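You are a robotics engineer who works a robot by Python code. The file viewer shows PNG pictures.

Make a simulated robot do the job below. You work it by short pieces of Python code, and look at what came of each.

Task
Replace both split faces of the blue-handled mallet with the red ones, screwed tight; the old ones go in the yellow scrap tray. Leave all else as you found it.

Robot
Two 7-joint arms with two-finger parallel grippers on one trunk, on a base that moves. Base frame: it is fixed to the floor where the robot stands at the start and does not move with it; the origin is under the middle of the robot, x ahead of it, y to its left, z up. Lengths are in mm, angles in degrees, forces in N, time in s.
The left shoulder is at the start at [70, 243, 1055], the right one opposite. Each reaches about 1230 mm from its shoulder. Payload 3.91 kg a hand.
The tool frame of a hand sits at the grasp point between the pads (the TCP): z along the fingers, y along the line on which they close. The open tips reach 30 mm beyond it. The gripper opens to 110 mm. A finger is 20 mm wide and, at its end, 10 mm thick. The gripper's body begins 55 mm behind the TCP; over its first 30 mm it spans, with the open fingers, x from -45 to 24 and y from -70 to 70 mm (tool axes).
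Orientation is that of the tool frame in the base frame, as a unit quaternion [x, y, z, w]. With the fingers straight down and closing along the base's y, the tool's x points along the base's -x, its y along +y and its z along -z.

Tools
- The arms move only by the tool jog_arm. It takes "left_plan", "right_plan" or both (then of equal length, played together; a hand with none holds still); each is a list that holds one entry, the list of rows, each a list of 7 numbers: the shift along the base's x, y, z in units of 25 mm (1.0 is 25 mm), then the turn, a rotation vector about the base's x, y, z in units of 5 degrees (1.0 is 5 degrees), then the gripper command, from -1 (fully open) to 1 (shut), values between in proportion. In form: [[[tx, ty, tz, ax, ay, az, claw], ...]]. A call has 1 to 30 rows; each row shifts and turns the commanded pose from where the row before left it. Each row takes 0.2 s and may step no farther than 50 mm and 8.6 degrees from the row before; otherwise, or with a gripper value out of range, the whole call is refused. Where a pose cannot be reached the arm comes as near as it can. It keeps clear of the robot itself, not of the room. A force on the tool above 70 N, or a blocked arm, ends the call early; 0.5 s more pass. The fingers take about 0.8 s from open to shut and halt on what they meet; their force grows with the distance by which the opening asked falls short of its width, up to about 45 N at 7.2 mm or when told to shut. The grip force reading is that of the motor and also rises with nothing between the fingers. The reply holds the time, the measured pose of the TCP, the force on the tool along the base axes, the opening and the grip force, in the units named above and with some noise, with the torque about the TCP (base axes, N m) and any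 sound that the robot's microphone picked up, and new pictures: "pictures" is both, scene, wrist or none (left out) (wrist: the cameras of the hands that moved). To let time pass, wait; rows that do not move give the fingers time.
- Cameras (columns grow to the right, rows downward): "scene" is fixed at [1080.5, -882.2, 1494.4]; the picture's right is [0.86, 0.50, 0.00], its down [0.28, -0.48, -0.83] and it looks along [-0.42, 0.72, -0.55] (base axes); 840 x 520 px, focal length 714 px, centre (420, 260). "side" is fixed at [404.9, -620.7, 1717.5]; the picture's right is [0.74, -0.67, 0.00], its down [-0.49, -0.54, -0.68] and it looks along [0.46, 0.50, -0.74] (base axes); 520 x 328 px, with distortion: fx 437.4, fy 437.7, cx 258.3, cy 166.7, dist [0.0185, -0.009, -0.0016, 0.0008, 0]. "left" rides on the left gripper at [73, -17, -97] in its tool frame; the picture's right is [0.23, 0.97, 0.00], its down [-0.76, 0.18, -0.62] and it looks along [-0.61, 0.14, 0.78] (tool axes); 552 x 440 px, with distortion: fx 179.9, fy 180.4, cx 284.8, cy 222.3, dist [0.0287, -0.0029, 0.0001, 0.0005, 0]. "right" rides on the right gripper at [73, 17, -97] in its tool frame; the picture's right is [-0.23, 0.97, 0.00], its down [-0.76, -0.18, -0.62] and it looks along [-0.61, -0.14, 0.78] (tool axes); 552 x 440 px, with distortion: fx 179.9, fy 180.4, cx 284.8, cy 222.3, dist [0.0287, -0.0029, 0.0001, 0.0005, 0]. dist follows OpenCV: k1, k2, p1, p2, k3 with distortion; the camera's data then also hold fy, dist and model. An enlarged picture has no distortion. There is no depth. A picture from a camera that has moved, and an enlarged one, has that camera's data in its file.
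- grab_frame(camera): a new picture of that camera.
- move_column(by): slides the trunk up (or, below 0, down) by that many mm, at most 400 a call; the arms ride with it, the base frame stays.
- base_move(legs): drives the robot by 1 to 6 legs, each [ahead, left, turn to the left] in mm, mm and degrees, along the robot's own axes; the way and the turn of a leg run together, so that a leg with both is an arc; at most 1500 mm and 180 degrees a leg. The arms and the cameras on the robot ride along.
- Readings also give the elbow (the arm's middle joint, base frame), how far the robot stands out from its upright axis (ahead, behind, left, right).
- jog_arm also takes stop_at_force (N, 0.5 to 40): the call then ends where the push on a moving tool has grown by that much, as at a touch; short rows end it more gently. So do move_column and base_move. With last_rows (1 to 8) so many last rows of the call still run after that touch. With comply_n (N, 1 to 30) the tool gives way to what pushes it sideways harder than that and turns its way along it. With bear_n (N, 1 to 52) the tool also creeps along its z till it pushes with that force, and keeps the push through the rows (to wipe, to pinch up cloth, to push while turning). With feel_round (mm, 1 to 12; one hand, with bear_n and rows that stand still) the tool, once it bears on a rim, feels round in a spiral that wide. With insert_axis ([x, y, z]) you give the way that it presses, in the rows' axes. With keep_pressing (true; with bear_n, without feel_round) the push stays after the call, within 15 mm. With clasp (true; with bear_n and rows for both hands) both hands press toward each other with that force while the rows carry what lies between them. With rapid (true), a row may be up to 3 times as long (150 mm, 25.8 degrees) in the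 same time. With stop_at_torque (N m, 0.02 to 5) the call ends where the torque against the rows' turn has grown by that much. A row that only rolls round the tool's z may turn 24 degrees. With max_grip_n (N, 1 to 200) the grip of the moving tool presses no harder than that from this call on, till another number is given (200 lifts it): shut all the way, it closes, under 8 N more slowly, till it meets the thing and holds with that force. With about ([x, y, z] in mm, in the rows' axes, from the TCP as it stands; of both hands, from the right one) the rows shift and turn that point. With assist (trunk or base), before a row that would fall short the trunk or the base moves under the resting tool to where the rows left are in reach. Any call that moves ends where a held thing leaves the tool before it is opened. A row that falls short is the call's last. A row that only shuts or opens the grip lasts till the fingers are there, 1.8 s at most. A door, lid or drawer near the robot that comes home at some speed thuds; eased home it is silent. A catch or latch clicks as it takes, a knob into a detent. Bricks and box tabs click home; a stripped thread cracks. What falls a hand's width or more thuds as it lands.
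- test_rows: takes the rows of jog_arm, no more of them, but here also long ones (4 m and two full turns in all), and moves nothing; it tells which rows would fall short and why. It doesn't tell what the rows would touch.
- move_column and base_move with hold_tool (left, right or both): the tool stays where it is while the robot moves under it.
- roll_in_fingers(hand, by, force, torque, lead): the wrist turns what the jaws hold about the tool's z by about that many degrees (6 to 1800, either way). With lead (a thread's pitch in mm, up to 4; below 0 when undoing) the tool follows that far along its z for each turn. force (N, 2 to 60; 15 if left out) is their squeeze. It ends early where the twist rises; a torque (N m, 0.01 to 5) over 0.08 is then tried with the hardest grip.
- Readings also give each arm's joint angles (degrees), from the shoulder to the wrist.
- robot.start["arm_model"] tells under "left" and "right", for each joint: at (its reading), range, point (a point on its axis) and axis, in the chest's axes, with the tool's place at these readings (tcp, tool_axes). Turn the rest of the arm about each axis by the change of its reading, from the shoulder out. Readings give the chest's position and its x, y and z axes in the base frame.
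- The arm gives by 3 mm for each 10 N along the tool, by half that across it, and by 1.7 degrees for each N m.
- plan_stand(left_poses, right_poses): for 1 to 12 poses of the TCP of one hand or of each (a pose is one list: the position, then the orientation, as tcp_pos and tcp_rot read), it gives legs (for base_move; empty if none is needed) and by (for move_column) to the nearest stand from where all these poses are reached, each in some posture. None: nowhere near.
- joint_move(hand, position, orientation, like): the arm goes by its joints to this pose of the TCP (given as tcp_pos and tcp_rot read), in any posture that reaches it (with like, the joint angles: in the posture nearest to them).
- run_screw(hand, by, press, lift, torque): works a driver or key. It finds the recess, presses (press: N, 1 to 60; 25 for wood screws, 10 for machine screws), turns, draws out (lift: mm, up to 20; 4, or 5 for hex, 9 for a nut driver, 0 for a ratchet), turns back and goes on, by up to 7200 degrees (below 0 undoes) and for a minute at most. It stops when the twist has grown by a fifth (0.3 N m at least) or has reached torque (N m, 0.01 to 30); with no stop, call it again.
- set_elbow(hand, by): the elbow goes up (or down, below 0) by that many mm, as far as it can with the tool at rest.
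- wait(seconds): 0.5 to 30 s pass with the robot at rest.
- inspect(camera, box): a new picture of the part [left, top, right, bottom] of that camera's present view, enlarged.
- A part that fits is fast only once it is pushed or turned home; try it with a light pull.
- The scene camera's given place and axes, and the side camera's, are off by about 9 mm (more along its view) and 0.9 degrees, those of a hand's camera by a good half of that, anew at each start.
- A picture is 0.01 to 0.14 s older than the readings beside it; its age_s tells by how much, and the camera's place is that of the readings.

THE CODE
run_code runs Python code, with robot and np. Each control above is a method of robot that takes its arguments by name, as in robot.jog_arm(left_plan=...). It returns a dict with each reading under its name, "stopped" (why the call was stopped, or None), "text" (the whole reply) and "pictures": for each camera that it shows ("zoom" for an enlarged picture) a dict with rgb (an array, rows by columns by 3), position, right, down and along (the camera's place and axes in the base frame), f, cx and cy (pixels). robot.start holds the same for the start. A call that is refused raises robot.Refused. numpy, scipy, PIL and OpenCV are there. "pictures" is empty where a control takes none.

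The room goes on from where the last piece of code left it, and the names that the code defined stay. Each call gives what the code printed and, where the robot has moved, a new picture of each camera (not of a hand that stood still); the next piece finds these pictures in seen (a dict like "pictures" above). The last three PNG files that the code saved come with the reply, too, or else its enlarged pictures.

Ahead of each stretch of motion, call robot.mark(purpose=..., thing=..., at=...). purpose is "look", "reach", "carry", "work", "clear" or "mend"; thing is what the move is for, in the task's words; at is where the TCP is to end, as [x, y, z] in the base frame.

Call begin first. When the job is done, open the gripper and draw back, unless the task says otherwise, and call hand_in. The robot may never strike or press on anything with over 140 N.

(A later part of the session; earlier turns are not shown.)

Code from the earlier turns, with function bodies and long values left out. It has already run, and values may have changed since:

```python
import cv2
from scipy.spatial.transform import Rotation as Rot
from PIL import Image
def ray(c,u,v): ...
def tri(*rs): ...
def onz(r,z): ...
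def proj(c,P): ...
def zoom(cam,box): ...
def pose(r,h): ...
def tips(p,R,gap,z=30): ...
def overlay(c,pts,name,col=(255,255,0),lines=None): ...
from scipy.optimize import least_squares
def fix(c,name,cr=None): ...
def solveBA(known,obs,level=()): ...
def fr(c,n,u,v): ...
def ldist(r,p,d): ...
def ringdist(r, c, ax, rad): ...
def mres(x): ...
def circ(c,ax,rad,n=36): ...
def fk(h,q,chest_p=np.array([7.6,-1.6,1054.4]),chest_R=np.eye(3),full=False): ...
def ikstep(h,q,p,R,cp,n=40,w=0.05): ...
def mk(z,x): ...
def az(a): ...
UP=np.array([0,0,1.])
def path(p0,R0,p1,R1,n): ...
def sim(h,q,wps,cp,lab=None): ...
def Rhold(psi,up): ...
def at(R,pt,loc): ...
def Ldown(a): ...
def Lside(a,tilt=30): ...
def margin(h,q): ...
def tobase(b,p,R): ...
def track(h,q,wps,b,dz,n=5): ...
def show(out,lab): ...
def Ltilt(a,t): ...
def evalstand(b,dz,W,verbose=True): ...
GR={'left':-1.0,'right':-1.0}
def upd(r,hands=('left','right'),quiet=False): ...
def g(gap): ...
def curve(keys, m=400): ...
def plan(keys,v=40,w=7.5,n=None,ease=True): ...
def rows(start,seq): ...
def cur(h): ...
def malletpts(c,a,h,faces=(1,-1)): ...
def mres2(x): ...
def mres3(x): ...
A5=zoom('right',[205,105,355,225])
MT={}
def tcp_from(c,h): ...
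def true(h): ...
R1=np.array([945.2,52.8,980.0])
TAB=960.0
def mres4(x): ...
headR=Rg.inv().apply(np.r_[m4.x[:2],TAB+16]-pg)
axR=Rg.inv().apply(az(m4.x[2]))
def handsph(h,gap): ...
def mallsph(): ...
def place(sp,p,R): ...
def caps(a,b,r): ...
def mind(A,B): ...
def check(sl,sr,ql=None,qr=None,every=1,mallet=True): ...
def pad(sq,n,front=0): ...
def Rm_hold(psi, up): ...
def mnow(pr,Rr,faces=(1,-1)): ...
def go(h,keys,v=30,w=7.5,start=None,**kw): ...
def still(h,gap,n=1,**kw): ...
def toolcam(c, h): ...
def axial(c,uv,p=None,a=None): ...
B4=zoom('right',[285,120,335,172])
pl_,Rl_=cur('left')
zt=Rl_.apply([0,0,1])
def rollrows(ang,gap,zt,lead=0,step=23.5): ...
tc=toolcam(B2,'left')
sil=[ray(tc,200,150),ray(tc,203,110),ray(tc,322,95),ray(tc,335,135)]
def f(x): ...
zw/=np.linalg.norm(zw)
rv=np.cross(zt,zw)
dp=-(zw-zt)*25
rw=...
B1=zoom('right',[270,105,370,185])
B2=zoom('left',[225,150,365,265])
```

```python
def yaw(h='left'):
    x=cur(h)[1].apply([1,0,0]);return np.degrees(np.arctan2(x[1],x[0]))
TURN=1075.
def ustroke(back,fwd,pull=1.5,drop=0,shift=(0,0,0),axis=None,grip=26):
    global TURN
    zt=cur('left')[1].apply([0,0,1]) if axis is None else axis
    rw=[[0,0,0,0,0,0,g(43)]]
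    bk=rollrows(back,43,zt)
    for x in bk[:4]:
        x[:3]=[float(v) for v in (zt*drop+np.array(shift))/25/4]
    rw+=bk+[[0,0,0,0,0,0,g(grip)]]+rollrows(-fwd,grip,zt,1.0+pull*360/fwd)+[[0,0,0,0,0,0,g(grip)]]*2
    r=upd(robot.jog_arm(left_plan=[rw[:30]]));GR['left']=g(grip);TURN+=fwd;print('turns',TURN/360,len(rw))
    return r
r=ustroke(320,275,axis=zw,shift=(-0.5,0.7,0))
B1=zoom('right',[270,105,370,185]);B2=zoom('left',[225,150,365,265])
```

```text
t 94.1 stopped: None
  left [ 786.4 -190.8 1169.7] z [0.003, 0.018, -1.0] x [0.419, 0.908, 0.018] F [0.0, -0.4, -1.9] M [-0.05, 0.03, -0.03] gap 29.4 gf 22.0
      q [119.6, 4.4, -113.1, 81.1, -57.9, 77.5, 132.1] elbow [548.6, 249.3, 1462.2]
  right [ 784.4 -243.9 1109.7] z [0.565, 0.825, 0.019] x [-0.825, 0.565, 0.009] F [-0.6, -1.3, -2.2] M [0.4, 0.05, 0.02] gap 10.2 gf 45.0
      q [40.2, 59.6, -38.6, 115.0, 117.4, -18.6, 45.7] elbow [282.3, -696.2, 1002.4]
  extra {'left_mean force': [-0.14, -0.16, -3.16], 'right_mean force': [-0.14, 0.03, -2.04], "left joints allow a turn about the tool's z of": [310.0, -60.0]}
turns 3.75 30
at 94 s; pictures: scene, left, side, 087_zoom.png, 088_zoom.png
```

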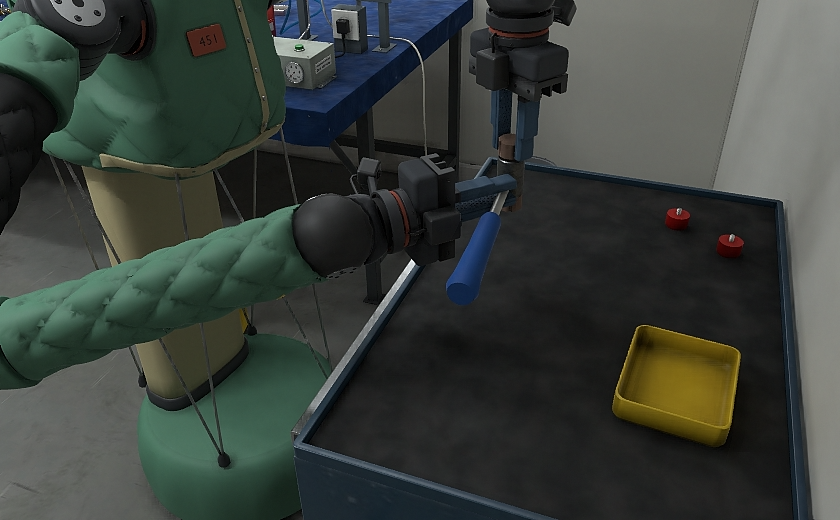

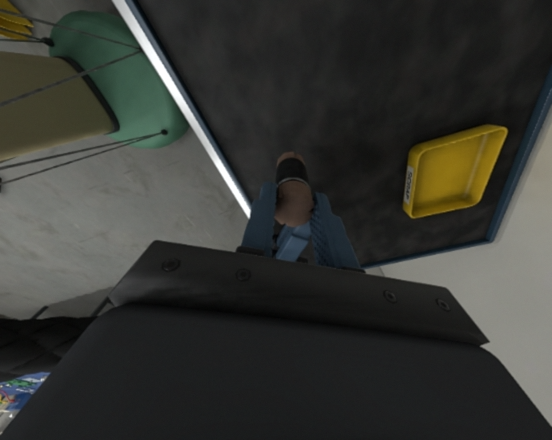

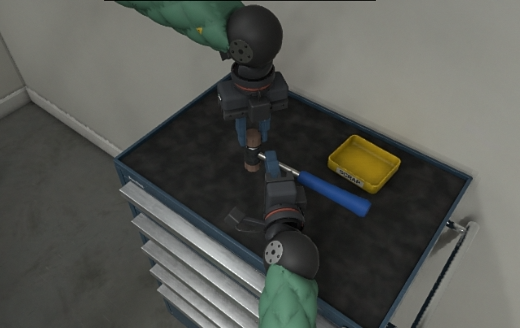

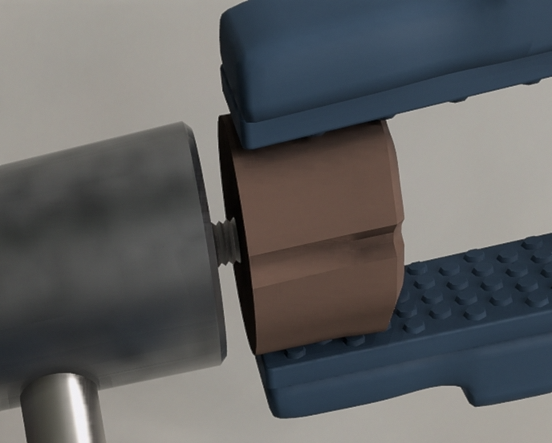

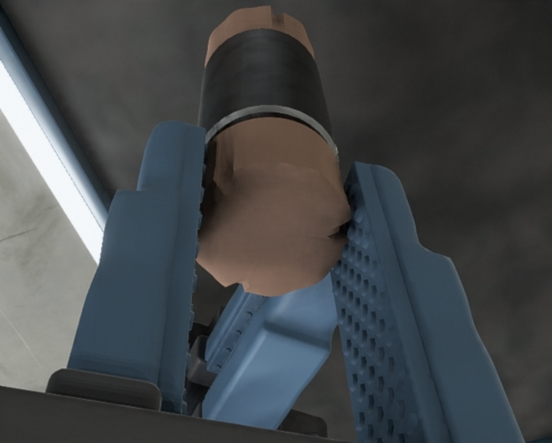

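```python
def ustroke(back,fwd,pull=1.5,drop=0,shift=(0,0,0),axis=None,grip=26):
    global TURN
    zt=cur('left')[1].apply([0,0,1]) if axis is None else axis
    rw=[[0,0,0,0,0,0,g(43)]]
    bk=rollrows(back,43,zt)
    for x in bk: x[:3]=[float(v) for v in (zt*drop+np.array(shift))/25/len(bk)]
    rw+=bk+[[0,0,0,0,0,0,g(grip)]]+rollrows(-fwd,grip,zt,1.0+pull*360/fwd)+[[0,0,0,0,0,0,g(grip)]]*2
    r=upd(robot.jog_arm(left_plan=[rw[:30]]),quiet=True);GR['left']=g(grip);TURN+=fwd
    print('t',r['t'],'turns %.2f'%(TURN/360),r['stopped'],'L',r['left_tcp_pos'],'R',r['right_tcp_pos'],'F',r.get('left_mean force'),'M',r['left_moment'],'gap',r['left_finger_gap'],'J7',r['left_joint angles'][6],[k for k in r if 'sound' in k or 'hear' in k])
    return r
for i in range(3):
    r=ustroke(275,275,drop=0.6,axis=zw)
    F=r['left_mean force']
    if r['stopped'] or F[2]>-1.4 or np.hypot(F[0],F[1])>5: break
B1=zoom('right',[270,105,370,185]);B2=zoom('left',[225,150,365,265])
```

```text
t 101.2 turns 4.51 None L [785.5, -190.4, 1172.3] R [784.2, -244.0, 1109.3] F [-0.32, -0.63, -0.34] M [-0.01, -0.01, 0.01] gap 29.7 J7 131.8 []
at 101 s; pictures: scene, left, side, 091_zoom.png, 092_zoom.png
```

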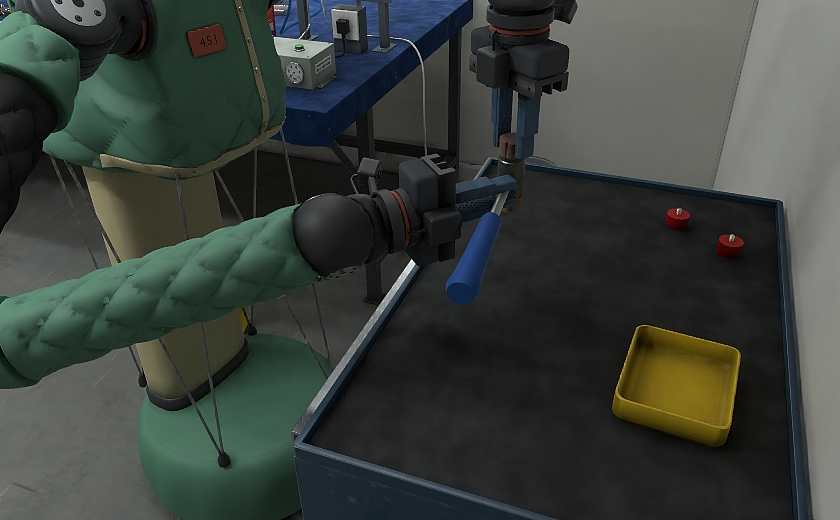

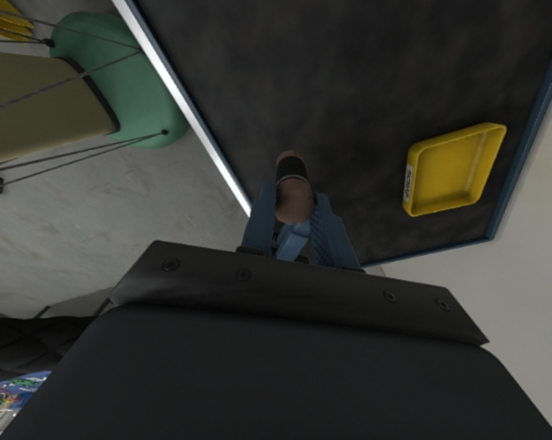

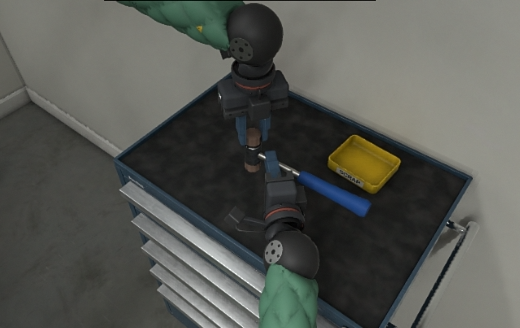

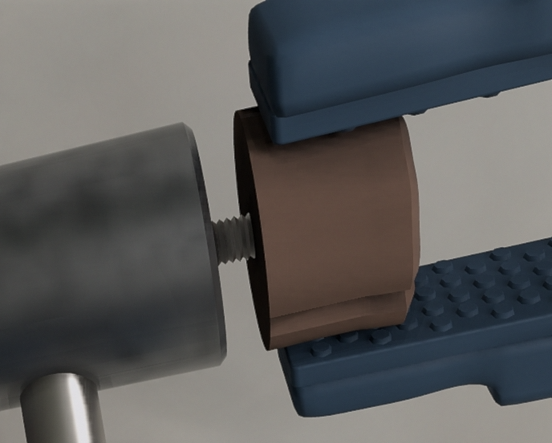

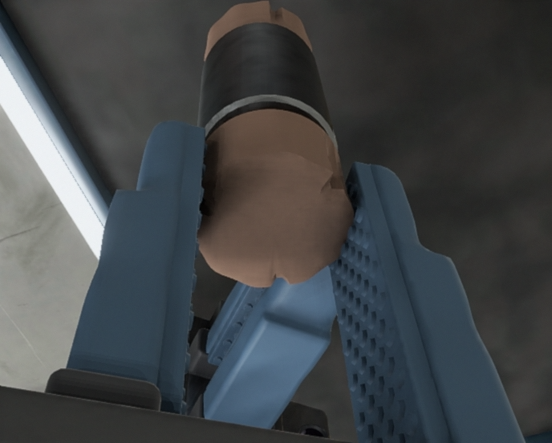

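```python
print(axial(B1,(234,111)),axial(B1,(270,349)),'steel',axial(B1,(186,124)),axial(B1,(222,362)))
def avg(h):
    a=true(h);b=cur(h);return (a[0]+b[0])/2,Rot.concatenate([a[1],b[1]]).mean()
pl_,Rl_=avg('left');pr_,Rr_=avg('right');print(pl_,pr_,pr_+Rr_.apply(headR))
def traypose(xy,a=-42,t=35):
    R=Ltilt(a,t);tipl=np.array([0,0,40.5])
    low=min((R.apply(tipl))[2]-3*np.sin(np.radians(t)),R.apply([-15.4,0,31.5])[2])
    p=np.r_[xy,0]-R.apply([0,0,25]);p[2]=966-low
    return p,R
pt,Rt=traypose((1038,-308))
kl=[(pl_,Rl_,26),(pl_-zw*22,Rl_,26),(np.array([900,-235,1165.]),Ltilt(0,12),26),(pt-Rt.apply([0,0,45])+[0,0,20],Rt,26),(pt,Rt,26)]
sl=plan(kl,v=35);print(len(sl),pt)
ql,qr=check(sl,[(pr_,Rr_,0)]*len(sl),every=2)
print(robot.test_rows(left_plan=[rows(kl[0],sl)])['text'])
```

```text
(np.float64(29.94), np.float64(15.32)) (np.float64(29.96), np.float64(15.08)) steel (np.float64(23.66), np.float64(15.23)) (np.float64(23.16), np.float64(15.4))
[ 785.36 -190.56 1172.87] [ 784.02 -243.67 1109.45] [ 785.36 -188.86 1110.15]
19 [1027.34 -298.41 1000.9 ]
0 hand-hand 43 Lhand-mallet 12 Larm-R 177 Rarm-L 184 | table: L 201 R 76 mallet 105 | mallet-Rarm 93 | err 0 0 [120, 4, -112, 80, -57, 80, 131] [40, 60, -39, 115, 117, -18, 47]
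2 hand-hand 43 Lhand-mallet 8 Larm-R 177 Rarm-L 183 | table: L 202 R 76 mallet 105 | mallet-Rarm 93 | err 0 0 [119, 4, -111, 79, -61, 81, 118] [40, 60, -38, 115, 116, -18, 47]
4 hand-hand 43 Lhand-mallet 9 Larm-R 171 Rarm-L 185 | table: L 197 R 76 mallet 105 | mallet-Rarm 93 | err 0 0 [117, 3, -109, 76, -65, 81, 103] [39, 60, -38, 115, 116, -19, 48]
6 hand-hand 51 Lhand-mallet 39 Larm-R 166 Rarm-L 188 | table: L 189 R 76 mallet 105 | mallet-Rarm 93 | err 0 0 [114, 1, -108, 71, -69, 81, 87] [39, 59, -38, 115, 115, -19, 48]
8 hand-hand 77 Lhand-mallet 77 Larm-R 158 Rarm-L 193 | table: L 179 R 76 mallet 105 | mallet-Rarm 93 | err 0 0 [112, -1, -107, 66, -73, 80, 71] [39, 59, -37, 115, 115, -19, 48]
10 hand-hand 98 Lhand-mallet 87 Larm-R 143 Rarm-L 193 | table: L 165 R 76 mallet 105 | mallet-Rarm 93 | err 0 0 [109, -2, -106, 63, -78, 75, 57] [38, 59, -37, 115, 114, -19, 49]
12 hand-hand 95 Lhand-mallet 89 Larm-R 115 Rarm-L 196 | table: L 138 R 76 mallet 105 | mallet-Rarm 93 | err 0 0 [105, -1, -105, 62, -83, 66, 44] [38, 59, -36, 115, 114, -20, 49]
14 hand-hand 106 Lhand-mallet 83 Larm-R 83 Rarm-L 203 | table: L 100 R 76 mallet 105 | mallet-Rarm 93 | err 0 0 [101, -1, -103, 59, -87, 57, 30] [38, 59, -36, 115, 114, -20, 49]
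16 hand-hand 97 Lhand-mallet 91 Larm-R 53 Rarm-L 215 | table: L 49 R 76 mallet 105 | mallet-Rarm 93 | err 0 0 [95, -3, -102, 53, -88, 50, 17] [37, 58, -35, 115, 113, -20, 50]
18 hand-hand 93 Lhand-mallet 94 Larm-R 35 Rarm-L 223 | table: L 12 R 76 mallet 105 | mallet-Rarm 93 | err 0 0 [92, -6, -102, 48, -89, 49, 15] [37, 58, -35, 115, 113, -20, 50]
every row is in reach
at 101 s; pictures: scene, side
```

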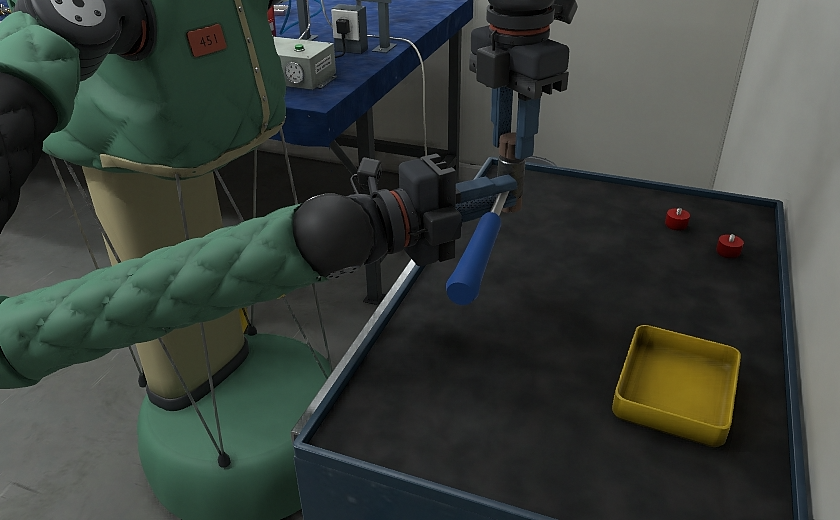

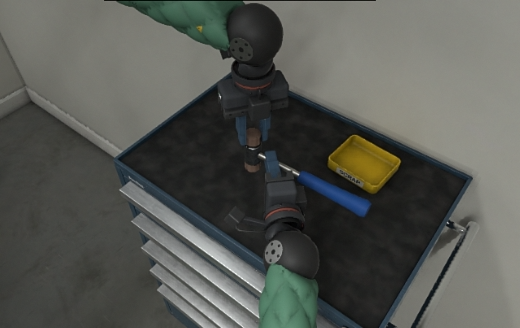

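```python
pt,Rt=traypose((1034,-306),a=-48,t=26)
st=(pl_,Rl_,26)
first=[(pl_-zw*5,Rl_,26),(pl_-zw*15,Rl_,26)]
kl=[first[-1],(pl_+[22,-6,28],Ldown(56),26),(np.array([905,-235,1165.]),Ltilt(0,10),26),(pt-Rt.apply([0,0,40])+[0,0,25],Rt,26),(pt+[0,0,8],Rt,26)]
sl=first+plan(kl,v=35);print(len(sl),pt)
ql,qr=check(sl,[(pr_,Rr_,0)]*len(sl),every=4)
robot.mark(purpose='carry',thing='first split face to the yellow scrap tray',at=pt.tolist())
r=upd(robot.jog_arm(left_plan=[rows(st,sl)]))
B2=zoom('left',[205,130,385,275]);B3=zoom('scene',[600,290,770,455]);B4=zoom('side',[225,125,285,175])
```

```text
21 [1026.67 -297.86 1003.72]
0 hand-hand 30 Lhand-mallet 1 Larm-R 163 Rarm-L 181 | table: L 187 R 76 mallet 105 | mallet-Rarm 93 | err 0 0 [119, 4, -113, 81, -57, 79, 132] [40, 60, -39, 115, 117, -18, 47]
4 hand-hand 55 Lhand-mallet 21 Larm-R 187 Rarm-L 196 | table: L 209 R 76 mallet 105 | mallet-Rarm 93 | err 0 0 [117, 2, -109, 73, -61, 83, 111] [39, 60, -38, 115, 116, -19, 48]
8 hand-hand 68 Lhand-mallet 61 Larm-R 172 Rarm-L 201 | table: L 191 R 76 mallet 105 | mallet-Rarm 93 | err 0 0 [112, -1, -107, 66, -69, 83, 81] [39, 59, -37, 115, 115, -19, 48]
12 hand-hand 105 Lhand-mallet 97 Larm-R 144 Rarm-L 200 | table: L 161 R 76 mallet 105 | mallet-Rarm 93 | err 0 0 [107, -3, -105, 59, -76, 77, 50] [38, 59, -36, 115, 114, -20, 49]
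16 hand-hand 127 Lhand-mallet 99 Larm-R 98 Rarm-L 217 | table: L 105 R 76 mallet 105 | mallet-Rarm 93 | err 0 0 [99, -5, -101, 49, -81, 66, 17] [37, 58, -35, 115, 113, -20, 50]
20 hand-hand 124 Lhand-mallet 108 Larm-R 42 Rarm-L 229 | table: L 22 R 76 mallet 105 | mallet-Rarm 93 | err 0 0 [92, -10, -99, 39, -82, 60, 0] [37, 58, -35, 115, 112, -21, 50]
t 106.0 stopped: None
  left [1026.6 -298.  1012.1] z [0.288, -0.328, -0.9] x [0.606, -0.666, 0.436] F [1.0, 0.3, -0.5] M [-0.02, 0.01, 0.01] gap 29.7 gf 22.0
      q [93.3, -10.0, -101.3, 38.3, -78.2, 58.7, -0.5] elbow [596.0, 111.9, 1227.9]
  right [ 783.9 -244.2 1109.5] z [0.567, 0.823, 0.015] x [-0.824, 0.567, 0.008] F [-0.1, 0.0, -4.7] M [0.28, 0.14, 0.06] gap 10.2 gf 45.4
      q [40.7, 59.9, -39.1, 115.3, 116.9, -18.4, 46.4] elbow [282.5, -700.0, 1004.9]
  extra {"left joints allow a turn about the tool's z of": [160.0, -180.0]}
at 106 s; pictures: scene, left, side, 099_zoom.png, 100_zoom.png, 101_zoom.png
```

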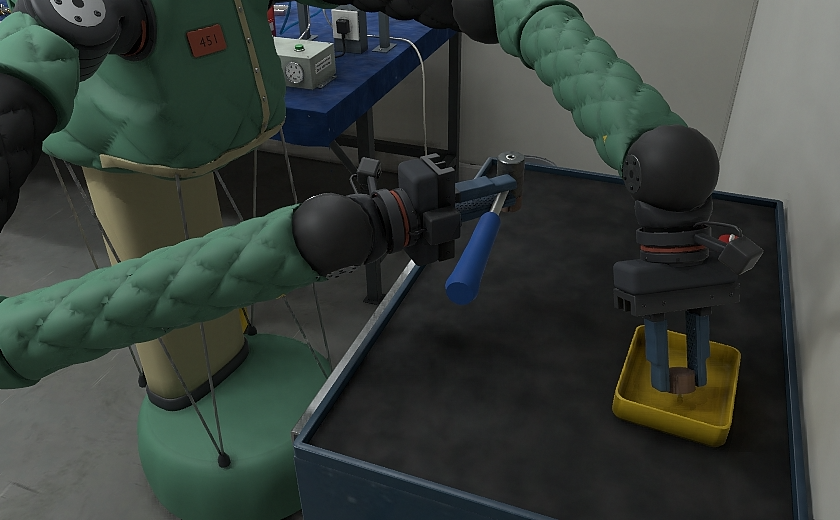

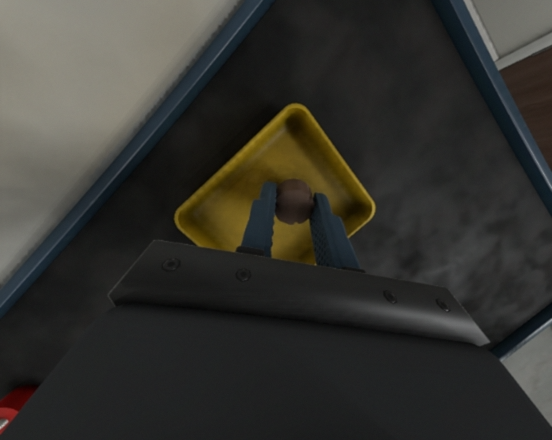

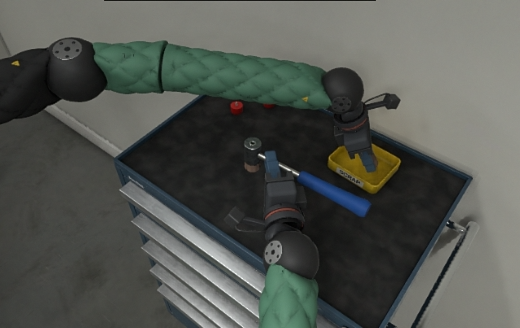

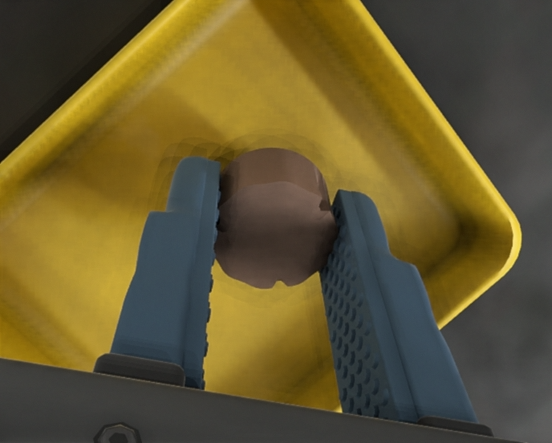

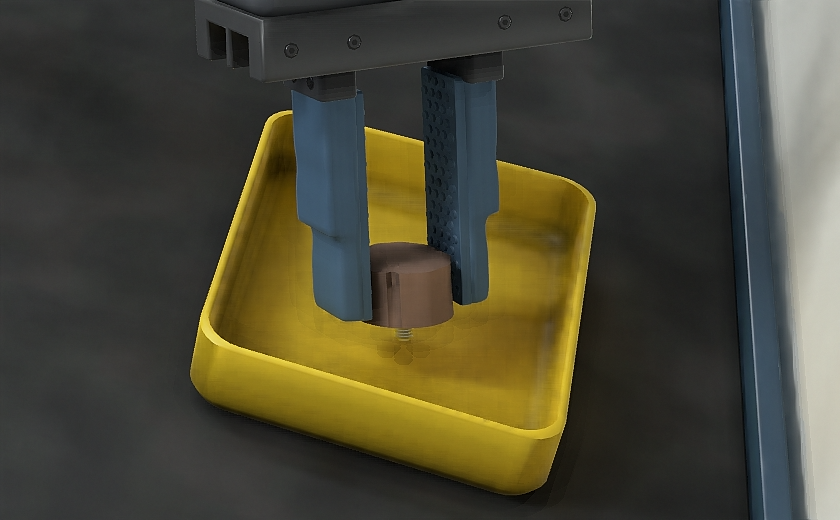

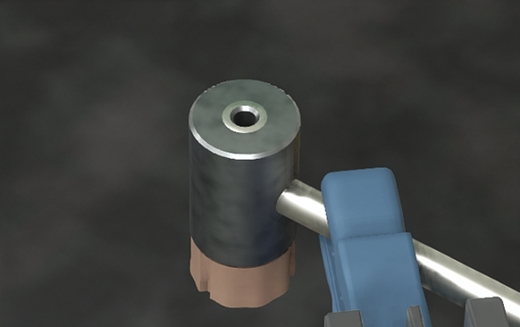

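```python
r=upd(robot.jog_arm(left_plan=[[[0,0,-0.18,0,0,0,g(26)]]*2],stop_at_force=2.5),['left'])
TILT=27;DD=5;HG=13
def redpose(Rc,a):
    R=Lside(a,TILT);return at(R,np.r_[Rc[:2],TAB+HG],[0,0,30-DD]),R
A_RED=-72
pred,Rred=redpose(R1,A_RED);print(pred)
pl_,Rl_=avg('left')
appr=pred+[0,0,30]-az(A_RED)*22
kl=[(pl_,Rl_,44),(pl_-Rl_.apply([0,0,30])+[0,0,25],Rl_,46),(np.array([985,-120,1080.]),Ltilt(-58,42),52),(appr+[0,0,25]-az(A_RED)*5,Rred,52),(appr,Rred,52)]
sl=plan(kl,v=40);print(len(sl))
ql,qr=check(sl,[(pr_,Rr_,0)]*len(sl),every=2)
print(robot.test_rows(left_plan=[rows(kl[0],sl)])['text'])
```

```text
t 106.9 stopped: None
  left [1025.8 -296.1 1002.6] z [0.288, -0.328, -0.9] x [0.606, -0.666, 0.436] F [-0.5, -0.5, -0.9] M [0.0, 0.01, -0.01] gap 29.7 gf 22.6
      q [92.8, -9.7, -101.6, 38.7, -78.5, 58.2, -0.3] elbow [594.7, 115.7, 1225.2]
  extra {"left joints allow a turn about the tool's z of": [160.0, -180.0]}
[938.32  73.98 984.35]
14
0 hand-hand 127 Lhand-mallet 104 Larm-R 52 Rarm-L 226 | table: L 34 R 76 mallet 105 | mallet-Rarm 93 | err 0 0 [94, -9, -101, 41, -78, 60, 1] [40, 60, -39, 116, 117, -18, 47]
2 hand-hand 108 Lhand-mallet 104 Larm-R 101 Rarm-L 236 | table: L 80 R 76 mallet 105 | mallet-Rarm 93 | err 0 0 [97, 1, -100, 56, -80, 55, 3] [40, 60, -39, 116, 116, -18, 48]
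4 hand-hand 114 Lhand-mallet 100 Larm-R 138 Rarm-L 275 | table: L 90 R 76 mallet 105 | mallet-Rarm 93 | err 0 0 [96, 12, -98, 69, -82, 49, 1] [39, 60, -38, 116, 116, -18, 48]
6 hand-hand 156 Lhand-mallet 129 Larm-R 190 Rarm-L 326 | table: L 93 R 76 mallet 105 | mallet-Rarm 93 | err 0 0 [94, 22, -95, 78, -81, 44, -6] [39, 60, -38, 116, 115, -19, 49]
8 hand-hand 215 Lhand-mallet 182 Larm-R 259 Rarm-L 384 | table: L 89 R 76 mallet 105 | mallet-Rarm 93 | err 0 0 [90, 31, -91, 84, -77, 41, -16] [39, 59, -37, 116, 115, -19, 49]
10 hand-hand 267 Lhand-mallet 229 Larm-R 336 Rarm-L 435 | table: L 80 R 76 mallet 105 | mallet-Rarm 93 | err 0 0 [84, 39, -85, 88, -70, 40, -29] [39, 59, -37, 116, 114, -19, 49]
12 hand-hand 307 Lhand-mallet 265 Larm-R 390 Rarm-L 471 | table: L 47 R 76 mallet 105 | mallet-Rarm 93 | err 0 0 [75, 43, -77, 88, -60, 40, -47] [38, 59, -37, 116, 114, -19, 50]
13 hand-hand 308 Lhand-mallet 266 Larm-R 387 Rarm-L 471 | table: L 33 R 76 mallet 105 | mallet-Rarm 93 | err 0 0 [74, 43, -77, 88, -60, 40, -47] [38, 59, -36, 116, 113, -20, 50]
every row is in reach
at 107 s; pictures: scene, left, side
```

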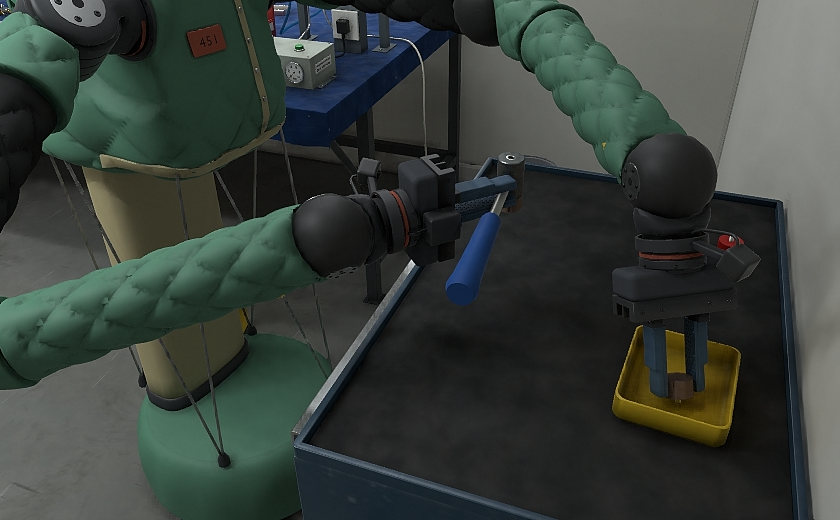

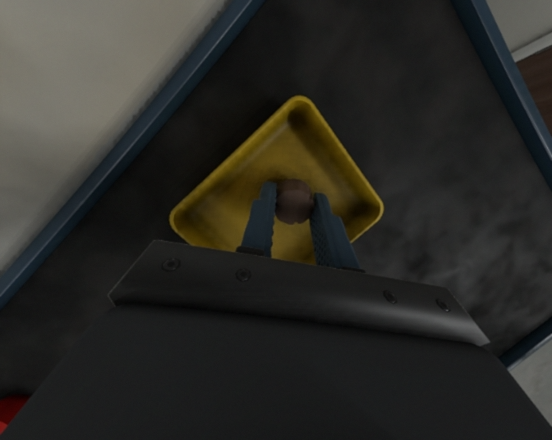

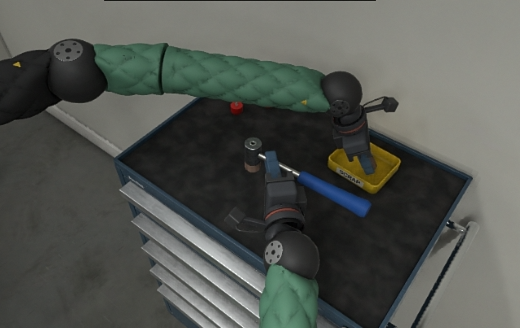

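```python
robot.mark(purpose='clear',thing='first split face in the scrap tray',at=pl_.tolist())
upd(robot.jog_arm(left_plan=[[[0,0,0,0,0,0,g(44)]]]),quiet=True)
robot.mark(purpose='reach',thing='first red face',at=pred.tolist())
r=upd(robot.jog_arm(left_plan=[rows(kl[0],sl)]),['left']);GR['left']=g(52)
B2=zoom('left',[225,130,365,245]);B3=zoom('scene',[620,150,780,260])
overlay(fix(B2,'left'),np.vstack([circ(R1,UP,15.4),R1+[0,0,9],circ(R1-[0,0,20],UP,15.4)]),'o1.png')
Image.fromarray(B3['rgb']).save('o2.png')
```

```text
t 112.1 stopped: None
  left [ 933.5   92.6 1015.5] z [0.281, -0.847, -0.451] x [0.14, -0.429, 0.892] F [-0.3, -0.7, -0.8] M [-0.02, 0.02, -0.01] gap 51.8 gf 0.0
      q [76.2, 41.9, -79.6, 87.2, -58.7, 37.7, -48.7] elbow [485.8, 577.4, 1112.4]
  extra {"left joints allow a turn about the tool's z of": [130.0, -290.0]}
at 112 s; pictures: scene, left, side, o1.png, o2.png
```

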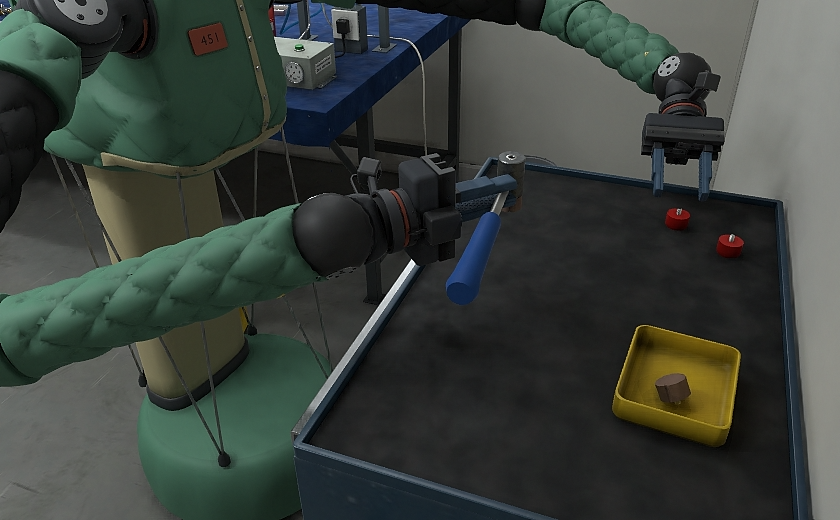

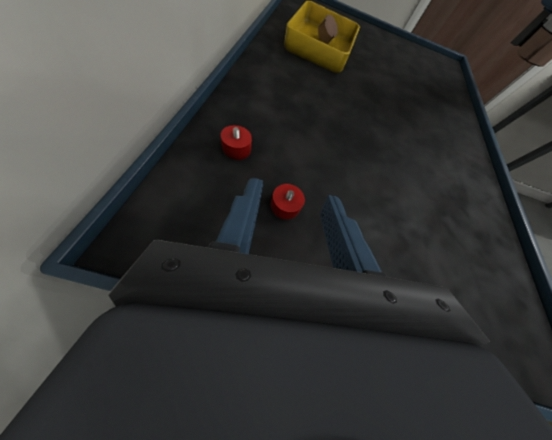

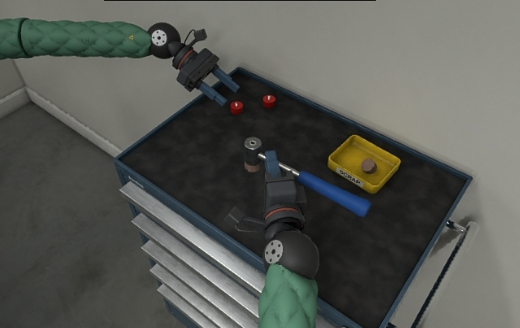

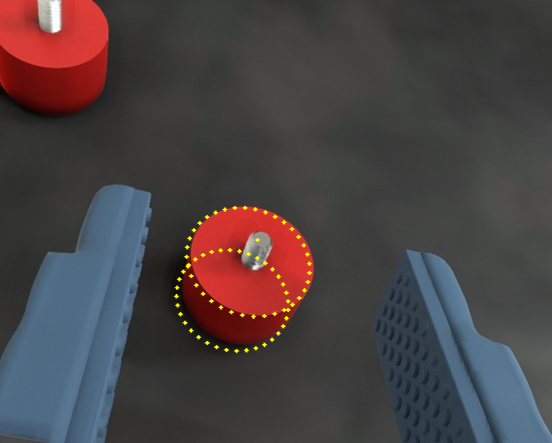

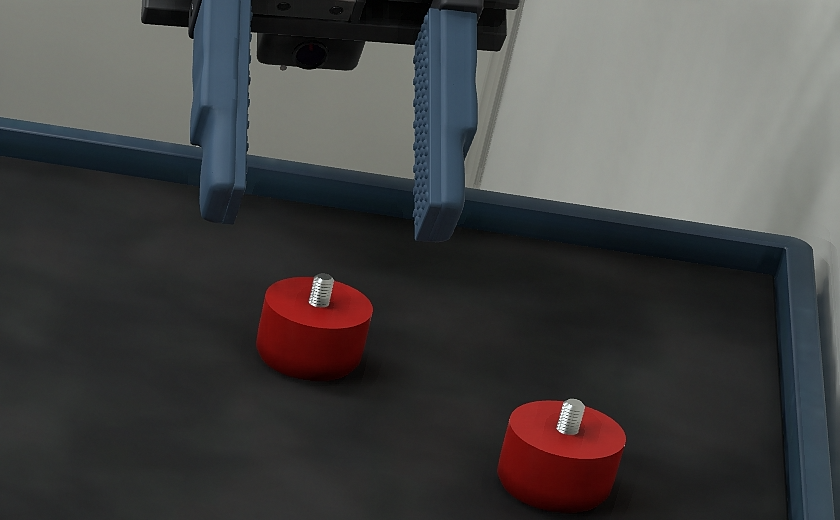

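```python
def redmask(im,top=False):
    a=im.astype(float);return (a[...,0]>1.8*a[...,1]+8)&(a[...,0]>1.8*a[...,2]+8)
c=fix(B2,'left');print(onz(ray(c,252,261),980),onz(ray(c,259,240),989))
edge=[(191,255),(248,207),(313,268),(257,316),(206,221),(294,224),(297,302),(208,294)]
def f(x): return [ringdist(ray(c,*uv),np.array([x[0],x[1],980.]),UP,x[2]) for uv in edge]
Q=np.array([onz(ray(c,*uv),980) for uv in edge]);ff=least_squares(lambda x:np.hypot(Q[:,0]-x[0],Q[:,1]-x[1])-x[2],[945,53,15]);print(ff.x,ff.fun)
pc,Rc=tcp_from(B2,'left');print(pc,cur('left')[0])
pred,Rred=redpose(np.r_[ff.x[:2],0],A_RED)
st=(pc+[0,0,(cur('left')[0][2]-pc[2])/2],avg('left')[1],52)
k=[st,(pred+[0,0,8]-az(A_RED)*2,Rred,44),(pred,Rred,42)]
r=upd(robot.jog_arm(left_plan=[rows(st,plan(k,v=12))],stop_at_force=4),['left']);GR['left']=g(42)
print(pred,true('left')[0])
B2=zoom('left',[235,140,355,240]);B3=zoom('scene',[635,180,725,240]);B4=zoom('side',[195,70,275,125])
```

```text
[944.33  52.68 980.  ] [944.73  52.65 989.  ]
[944.27  51.99  15.45] [-0.03 -0.13 -0.23  0.19 -0.19  0.49 -0.26  0.17]
[ 931.68   91.18 1015.43] [ 933.5   92.6 1015.5]
t 114.6 stopped: None
  left [937.8  76.7 983.2] z [0.271, -0.851, -0.45] x [0.138, -0.428, 0.893] F [0.8, 0.0, -1.1] M [0.03, 0.02, 0.02] gap 42.7 gf 0.1
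      q [73.9, 39.9, -79.2, 85.3, -58.7, 37.1, -50.9] elbow [492.4, 561.5, 1095.1]
  extra {"left joints allow a turn about the tool's z of": [120.0, -290.0]}
[937.39  73.18 984.35] [937.24  74.86 985.4 ]
at 115 s; pictures: scene, left, side, 115_zoom.png, 116_zoom.png, 117_zoom.png
```

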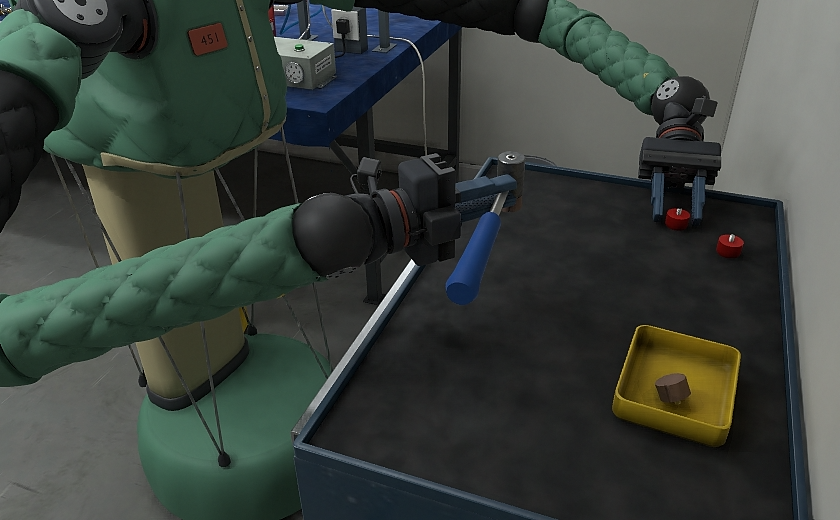

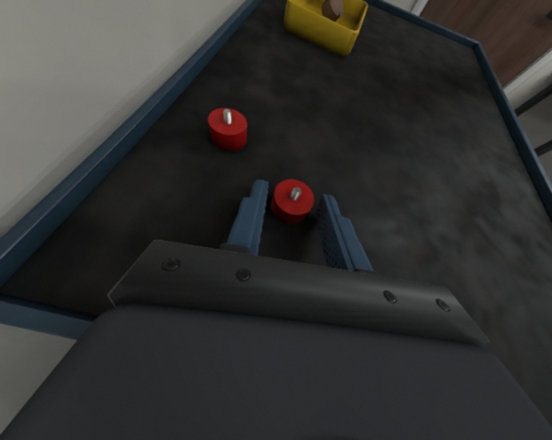

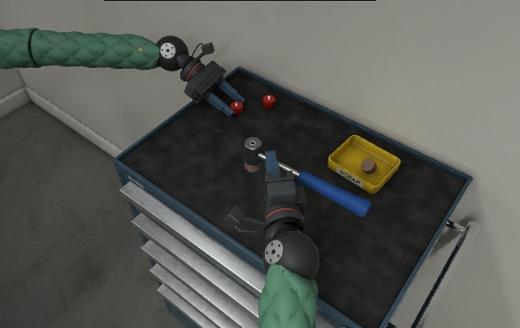

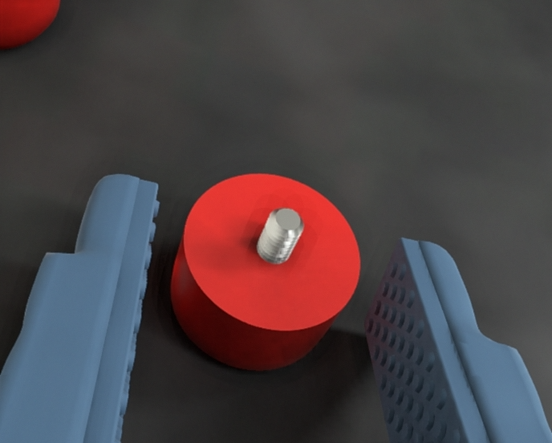

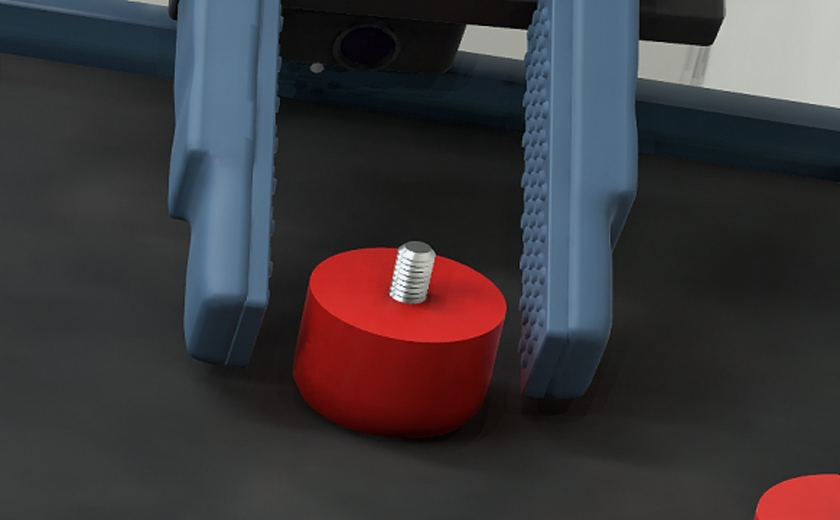

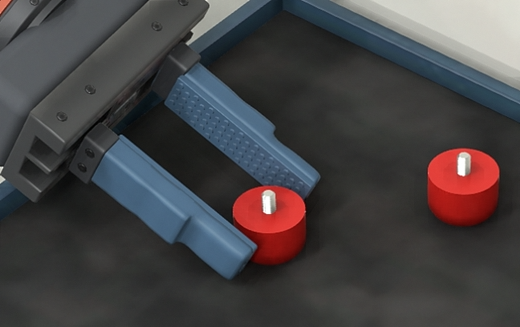

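```python
def topedge(c,thr=None):
    # outline of the bright flat side of a red face, as pixel points
    im=c['rgb'].astype(float);m_=redmask(im)
    n_,lab,stt,cen=cv2.connectedComponentsWithStats(m_.astype(np.uint8))
    k=1+np.argmax(stt[1:,4]);m_=lab==k
    return m_
def fitcircle3(c,pts,ax,rad,x0):
    def f(x):
        out=[]
        for uv in pts:
            o,d=ray(c,*uv);q=o+d*((x-o)@ax)/(d@ax);out.append(np.linalg.norm(q-x)-rad)
        return out
    r_=least_squares(f,x0);return r_.x,r_.fun
m_=topedge(B2)&(B2['rgb'][...,0]>175)
cnt=max(cv2.findContours(m_.astype(np.uint8),cv2.RETR_EXTERNAL,cv2.CHAIN_APPROX_NONE)[0],key=len)[:,0]
el=cv2.fitEllipse(cnt);print(el)
tc=toolcam(B2,'left');upL=avg('left')[1].inv().apply(UP)
x,res=fitcircle3(tc,cnt[::6]+0.5,upL,15.4,[6,0,25.]);print('top centre in tool',x,np.abs(res).max(),'axis',upL)
print('axis crosses tool z at',x-upL*x[0]/upL[0],'depth under top',x[0]/upL[0])
print('stud tip',tri(ray(tc,289,219),(x,upL)))
print('scene check: top centre',tri(fr(B3,'scene',407,294),fr(B4,'side',269,209)),'finger corner',tri(fr(B3,'scene',547,331),fr(B4,'side',308,186)))
```

```text
((271.46044921875, 251.63900756835938), (148.51271057128906, 180.5345916748047), 116.06422424316406)
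top centre in tool [ 5.6  -0.34 23.47] 0.12020223987800271 axis [ 0.89  0.   -0.45]
axis crosses tool z at [ 0.   -0.35 26.3 ] depth under top 6.2748721352051255
stud tip (array([13.73, -0.23, 19.34]), [0.1, 0.1])
scene check: top centre (array([945.18,  52.62, 980.48]), [0.3, 0.3]) finger corner (array([967.89,  53.13, 979.86]), [0.4, 0.4])
at 115 s; pictures: none, as the robot has not moved
```

```python
pl_,Rl_=avg('left');d=(Rl_.apply([0,-0.3,1.7])+[0,0,-0.6])/25
r=upd(robot.jog_arm(left_plan=[[[*map(float,d),0,0,0,g(37)],[0,0,0,0,0,0,g(24)]]]),['left']);GR['left']=g(24)
B2=zoom('left',[235,140,355,240])
def redtop(c,ax,x0,thr=175):
    m_=topedge(c)&(c['rgb'][...,0]>thr)
    cnt=max(cv2.findContours(m_.astype(np.uint8),cv2.RETR_EXTERNAL,cv2.CHAIN_APPROX_NONE)[0],key=len)[:,0]
    pts=cnt[::6]+0.5;tc=toolcam(c,'left')
    def f(x):
        out=[]
        for uv in pts:
            o,d=ray(tc,*uv);q=o+d*((x-o)@ax)/(d@ax);out.append(np.linalg.norm(q-x)-15.4)
        return out
    r_=least_squares(f,x0,loss='cauchy',f_scale=0.15);return r_.x,np.median(np.abs(r_.fun))
upL=avg('left')[1].inv().apply(UP)
topL,e=redtop(B2,upL,[6,0,23.]);print(topL,e,upL)
overlay(toolcam(B2,'left'),np.vstack([circ(topL,upL,15.4),topL+upL*9.1]),'o1.png')
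```

```text
t 115.5 stopped: None
  left [939.1  73.  983.6] z [0.272, -0.851, -0.45] x [0.14, -0.427, 0.893] F [0.0, 1.0, 3.5] M [-0.02, -0.03, 0.0] gap 29.5 gf 35.4
      q [74.0, 39.6, -79.3, 85.1, -58.7, 37.1, -50.8] elbow [492.8, 558.3, 1091.8]
  extra {"left joints allow a turn about the tool's z of": [120.0, -290.0]}
[ 3.91  0.96 25.83] 3.9908164677800775 [ 0.89  0.   -0.45]
at 116 s; pictures: scene, left, side, o1.png
```

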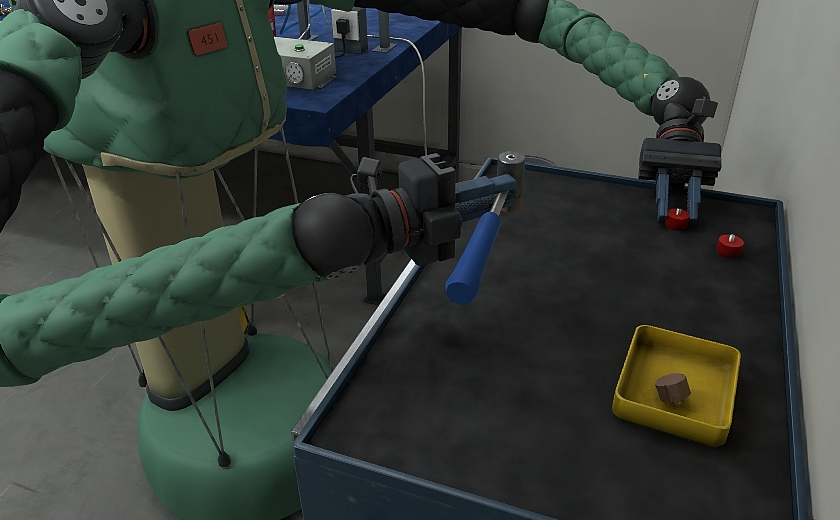

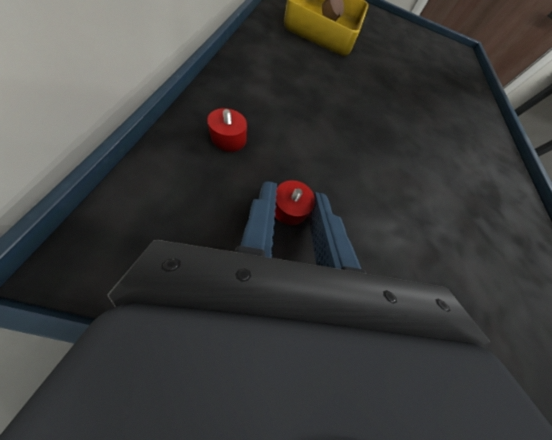

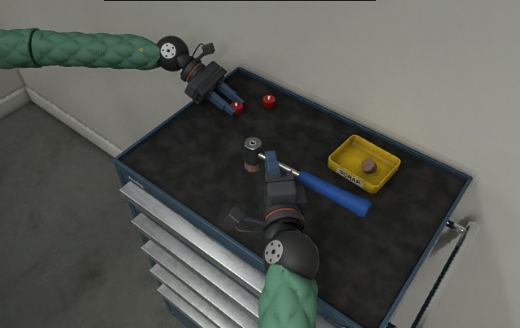

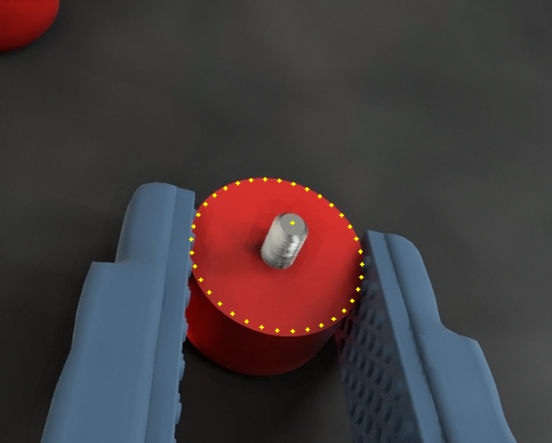

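```python
for thr in(135,150,160): print(thr,redtop(B2,upL,[6,0,23.],thr))
topL,e=redtop(B2,upL,[6,0,23.],150)
tipL=topL+upL*9.1
print('tip px',proj(toolcam(B2,'left'),tipL))
HALF=23.9
def Lrp(a,pitch,roll): return Lside(a,-pitch)*Rot.from_euler('z',roll,degrees=True)
def Lins(a,axis):
    R0=Lrp(a,TILT,-179.9);v=np.cross(R0.apply(upL),-axis);return Rot.from_rotvec(v)*R0
pr_,Rr_=avg('right');headax=-zw
mouth=pr_+Rr_.apply(headR+axR*HALF);print('mouth',mouth)
A_INS=-82
Rins=Lins(A_INS,headax);pins=at(Rins,mouth+headax*7,tipL)
pl_,Rl_=avg('left')
kl=[(pl_,Rl_,24),(pl_+[0,0,30],Rl_,24),(np.array([905,5,1100.]),Lrp(-74,-12,-62),24),(np.array([835,-95,1165.]),Lrp(-79,12,-135),24),(pins+[0,0,14],Rins,24),(pins,Rins,24)]
sl=plan(kl,v=35,w=8.2);print(len(sl),pins)
ql,qr=check(sl,[(pr_,Rr_,0)]*len(sl),every=2)
print(robot.test_rows(left_plan=[rows(kl[0],sl)[:30]])['text'])
```

```text
135 (array([ 5.68,  0.32, 21.97]), np.float64(0.07394460539457093))
150 (array([ 5.42,  0.39, 22.45]), np.float64(0.08512463741148224))
160 (array([ 5.31,  0.43, 22.65]), np.float64(2.3246435238047525))
tip px [[292.23 223.52]]
mouth [ 785.15 -188.95 1134.42]
26 [ 781.55 -166.97 1145.66]
0 hand-hand 305 Lhand-mallet 265 Larm-R 368 Rarm-L 468 | table: L 22 R 76 mallet 106 | mallet-Rarm 93 | err 0 0 [75, 40, -80, 86, -59, 38, -49] [39, 60, -38, 115, 117, -19, 46]
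2 hand-hand 286 Lhand-mallet 248 Larm-R 369 Rarm-L 454 | table: L 59 R 76 mallet 106 | mallet-Rarm 93 | err 0 0 [77, 40, -79, 86, -54, 38, -37] [39, 60, -38, 115, 117, -19, 47]
4 hand-hand 264 Lhand-mallet 227 Larm-R 357 Rarm-L 432 | table: L 80 R 76 mallet 106 | mallet-Rarm 93 | err 0 0 [78, 40, -80, 88, -49, 36, -25] [39, 60, -37, 115, 116, -19, 47]
6 hand-hand 237 Lhand-mallet 202 Larm-R 336 Rarm-L 407 | table: L 81 R 76 mallet 106 | mallet-Rarm 93 | err 0 0 [79, 40, -81, 90, -45, 32, -11] [38, 59, -37, 115, 116, -19, 48]
8 hand-hand 214 Lhand-mallet 180 Larm-R 314 Rarm-L 384 | table: L 85 R 76 mallet 106 | mallet-Rarm 93 | err 0 0 [80, 39, -83, 92, -41, 26, 2] [38, 59, -36, 115, 115, -20, 48]
10 hand-hand 194 Lhand-mallet 160 Larm-R 299 Rarm-L 364 | table: L 94 R 76 mallet 106 | mallet-Rarm 93 | err 0 0 [79, 38, -81, 92, -33, 27, 10] [38, 59, -36, 115, 115, -20, 48]
12 hand-hand 174 Lhand-mallet 140 Larm-R 282 Rarm-L 344 | table: L 106 R 76 mallet 106 | mallet-Rarm 93 | err 0 0 [78, 37, -79, 93, -26, 26, 18] [37, 59, -36, 115, 114, -20, 49]
14 hand-hand 145 Lhand-mallet 110 Larm-R 260 Rarm-L 315 | table: L 115 R 76 mallet 106 | mallet-Rarm 93 | err 0 0 [76, 36, -77, 94, -18, 24, 26] [37, 59, -35, 115, 114, -20, 49]
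16 hand-hand 120 Lhand-mallet 80 Larm-R 234 Rarm-L 287 | table: L 111 R 76 mallet 106 | mallet-Rarm 93 | err 0 0 [74, 34, -75, 96, -11, 21, 33] [37, 58, -35, 115, 113, -21, 49]
18 hand-hand 96 Lhand-mallet 53 Larm-R 207 Rarm-L 259 | table: L 93 R 76 mallet 106 | mallet-Rarm 93 | err 0 0 [70, 33, -72, 98, -4, 17, 39] [37, 58, -34, 115, 113, -21, 50]
20 hand-hand 67 Lhand-mallet 19 Larm-R 174 Rarm-L 223 | table: L 79 R 76 mallet 106 | mallet-Rarm 93 | err 0 0 [67, 30, -70, 99, 3, 18, 45] [36, 58, -34, 115, 113, -21, 50]
22 hand-hand 51 Lhand-mallet 4 Larm-R 142 Rarm-L 189 | table: L 68 R 76 mallet 106 | mallet-Rarm 93 | err 0 0 [64, 27, -68, 100, 9, 17, 50] [36, 58, -34, 115, 112, -21, 50]
24 hand-hand 47 Lhand-mallet 6 Larm-R 126 Rarm-L 177 | table: L 60 R 76 mallet 106 | mallet-Rarm 93 | err 0 0 [60, 25, -66, 100, 15, 18, 55] [36, 58, -33, 115, 112, -22, 50]
25 hand-hand 38 Lhand-mallet -2 Larm-R 127 Rarm-L 174 | table: L 48 R 76 mallet 106 | mallet-Rarm 93 | err 0 0 [60, 25, -66, 100, 15, 19, 55] [36, 57, -33, 115, 112, -22, 51]
every row is in reach
at 116 s; pictures: scene, side
```

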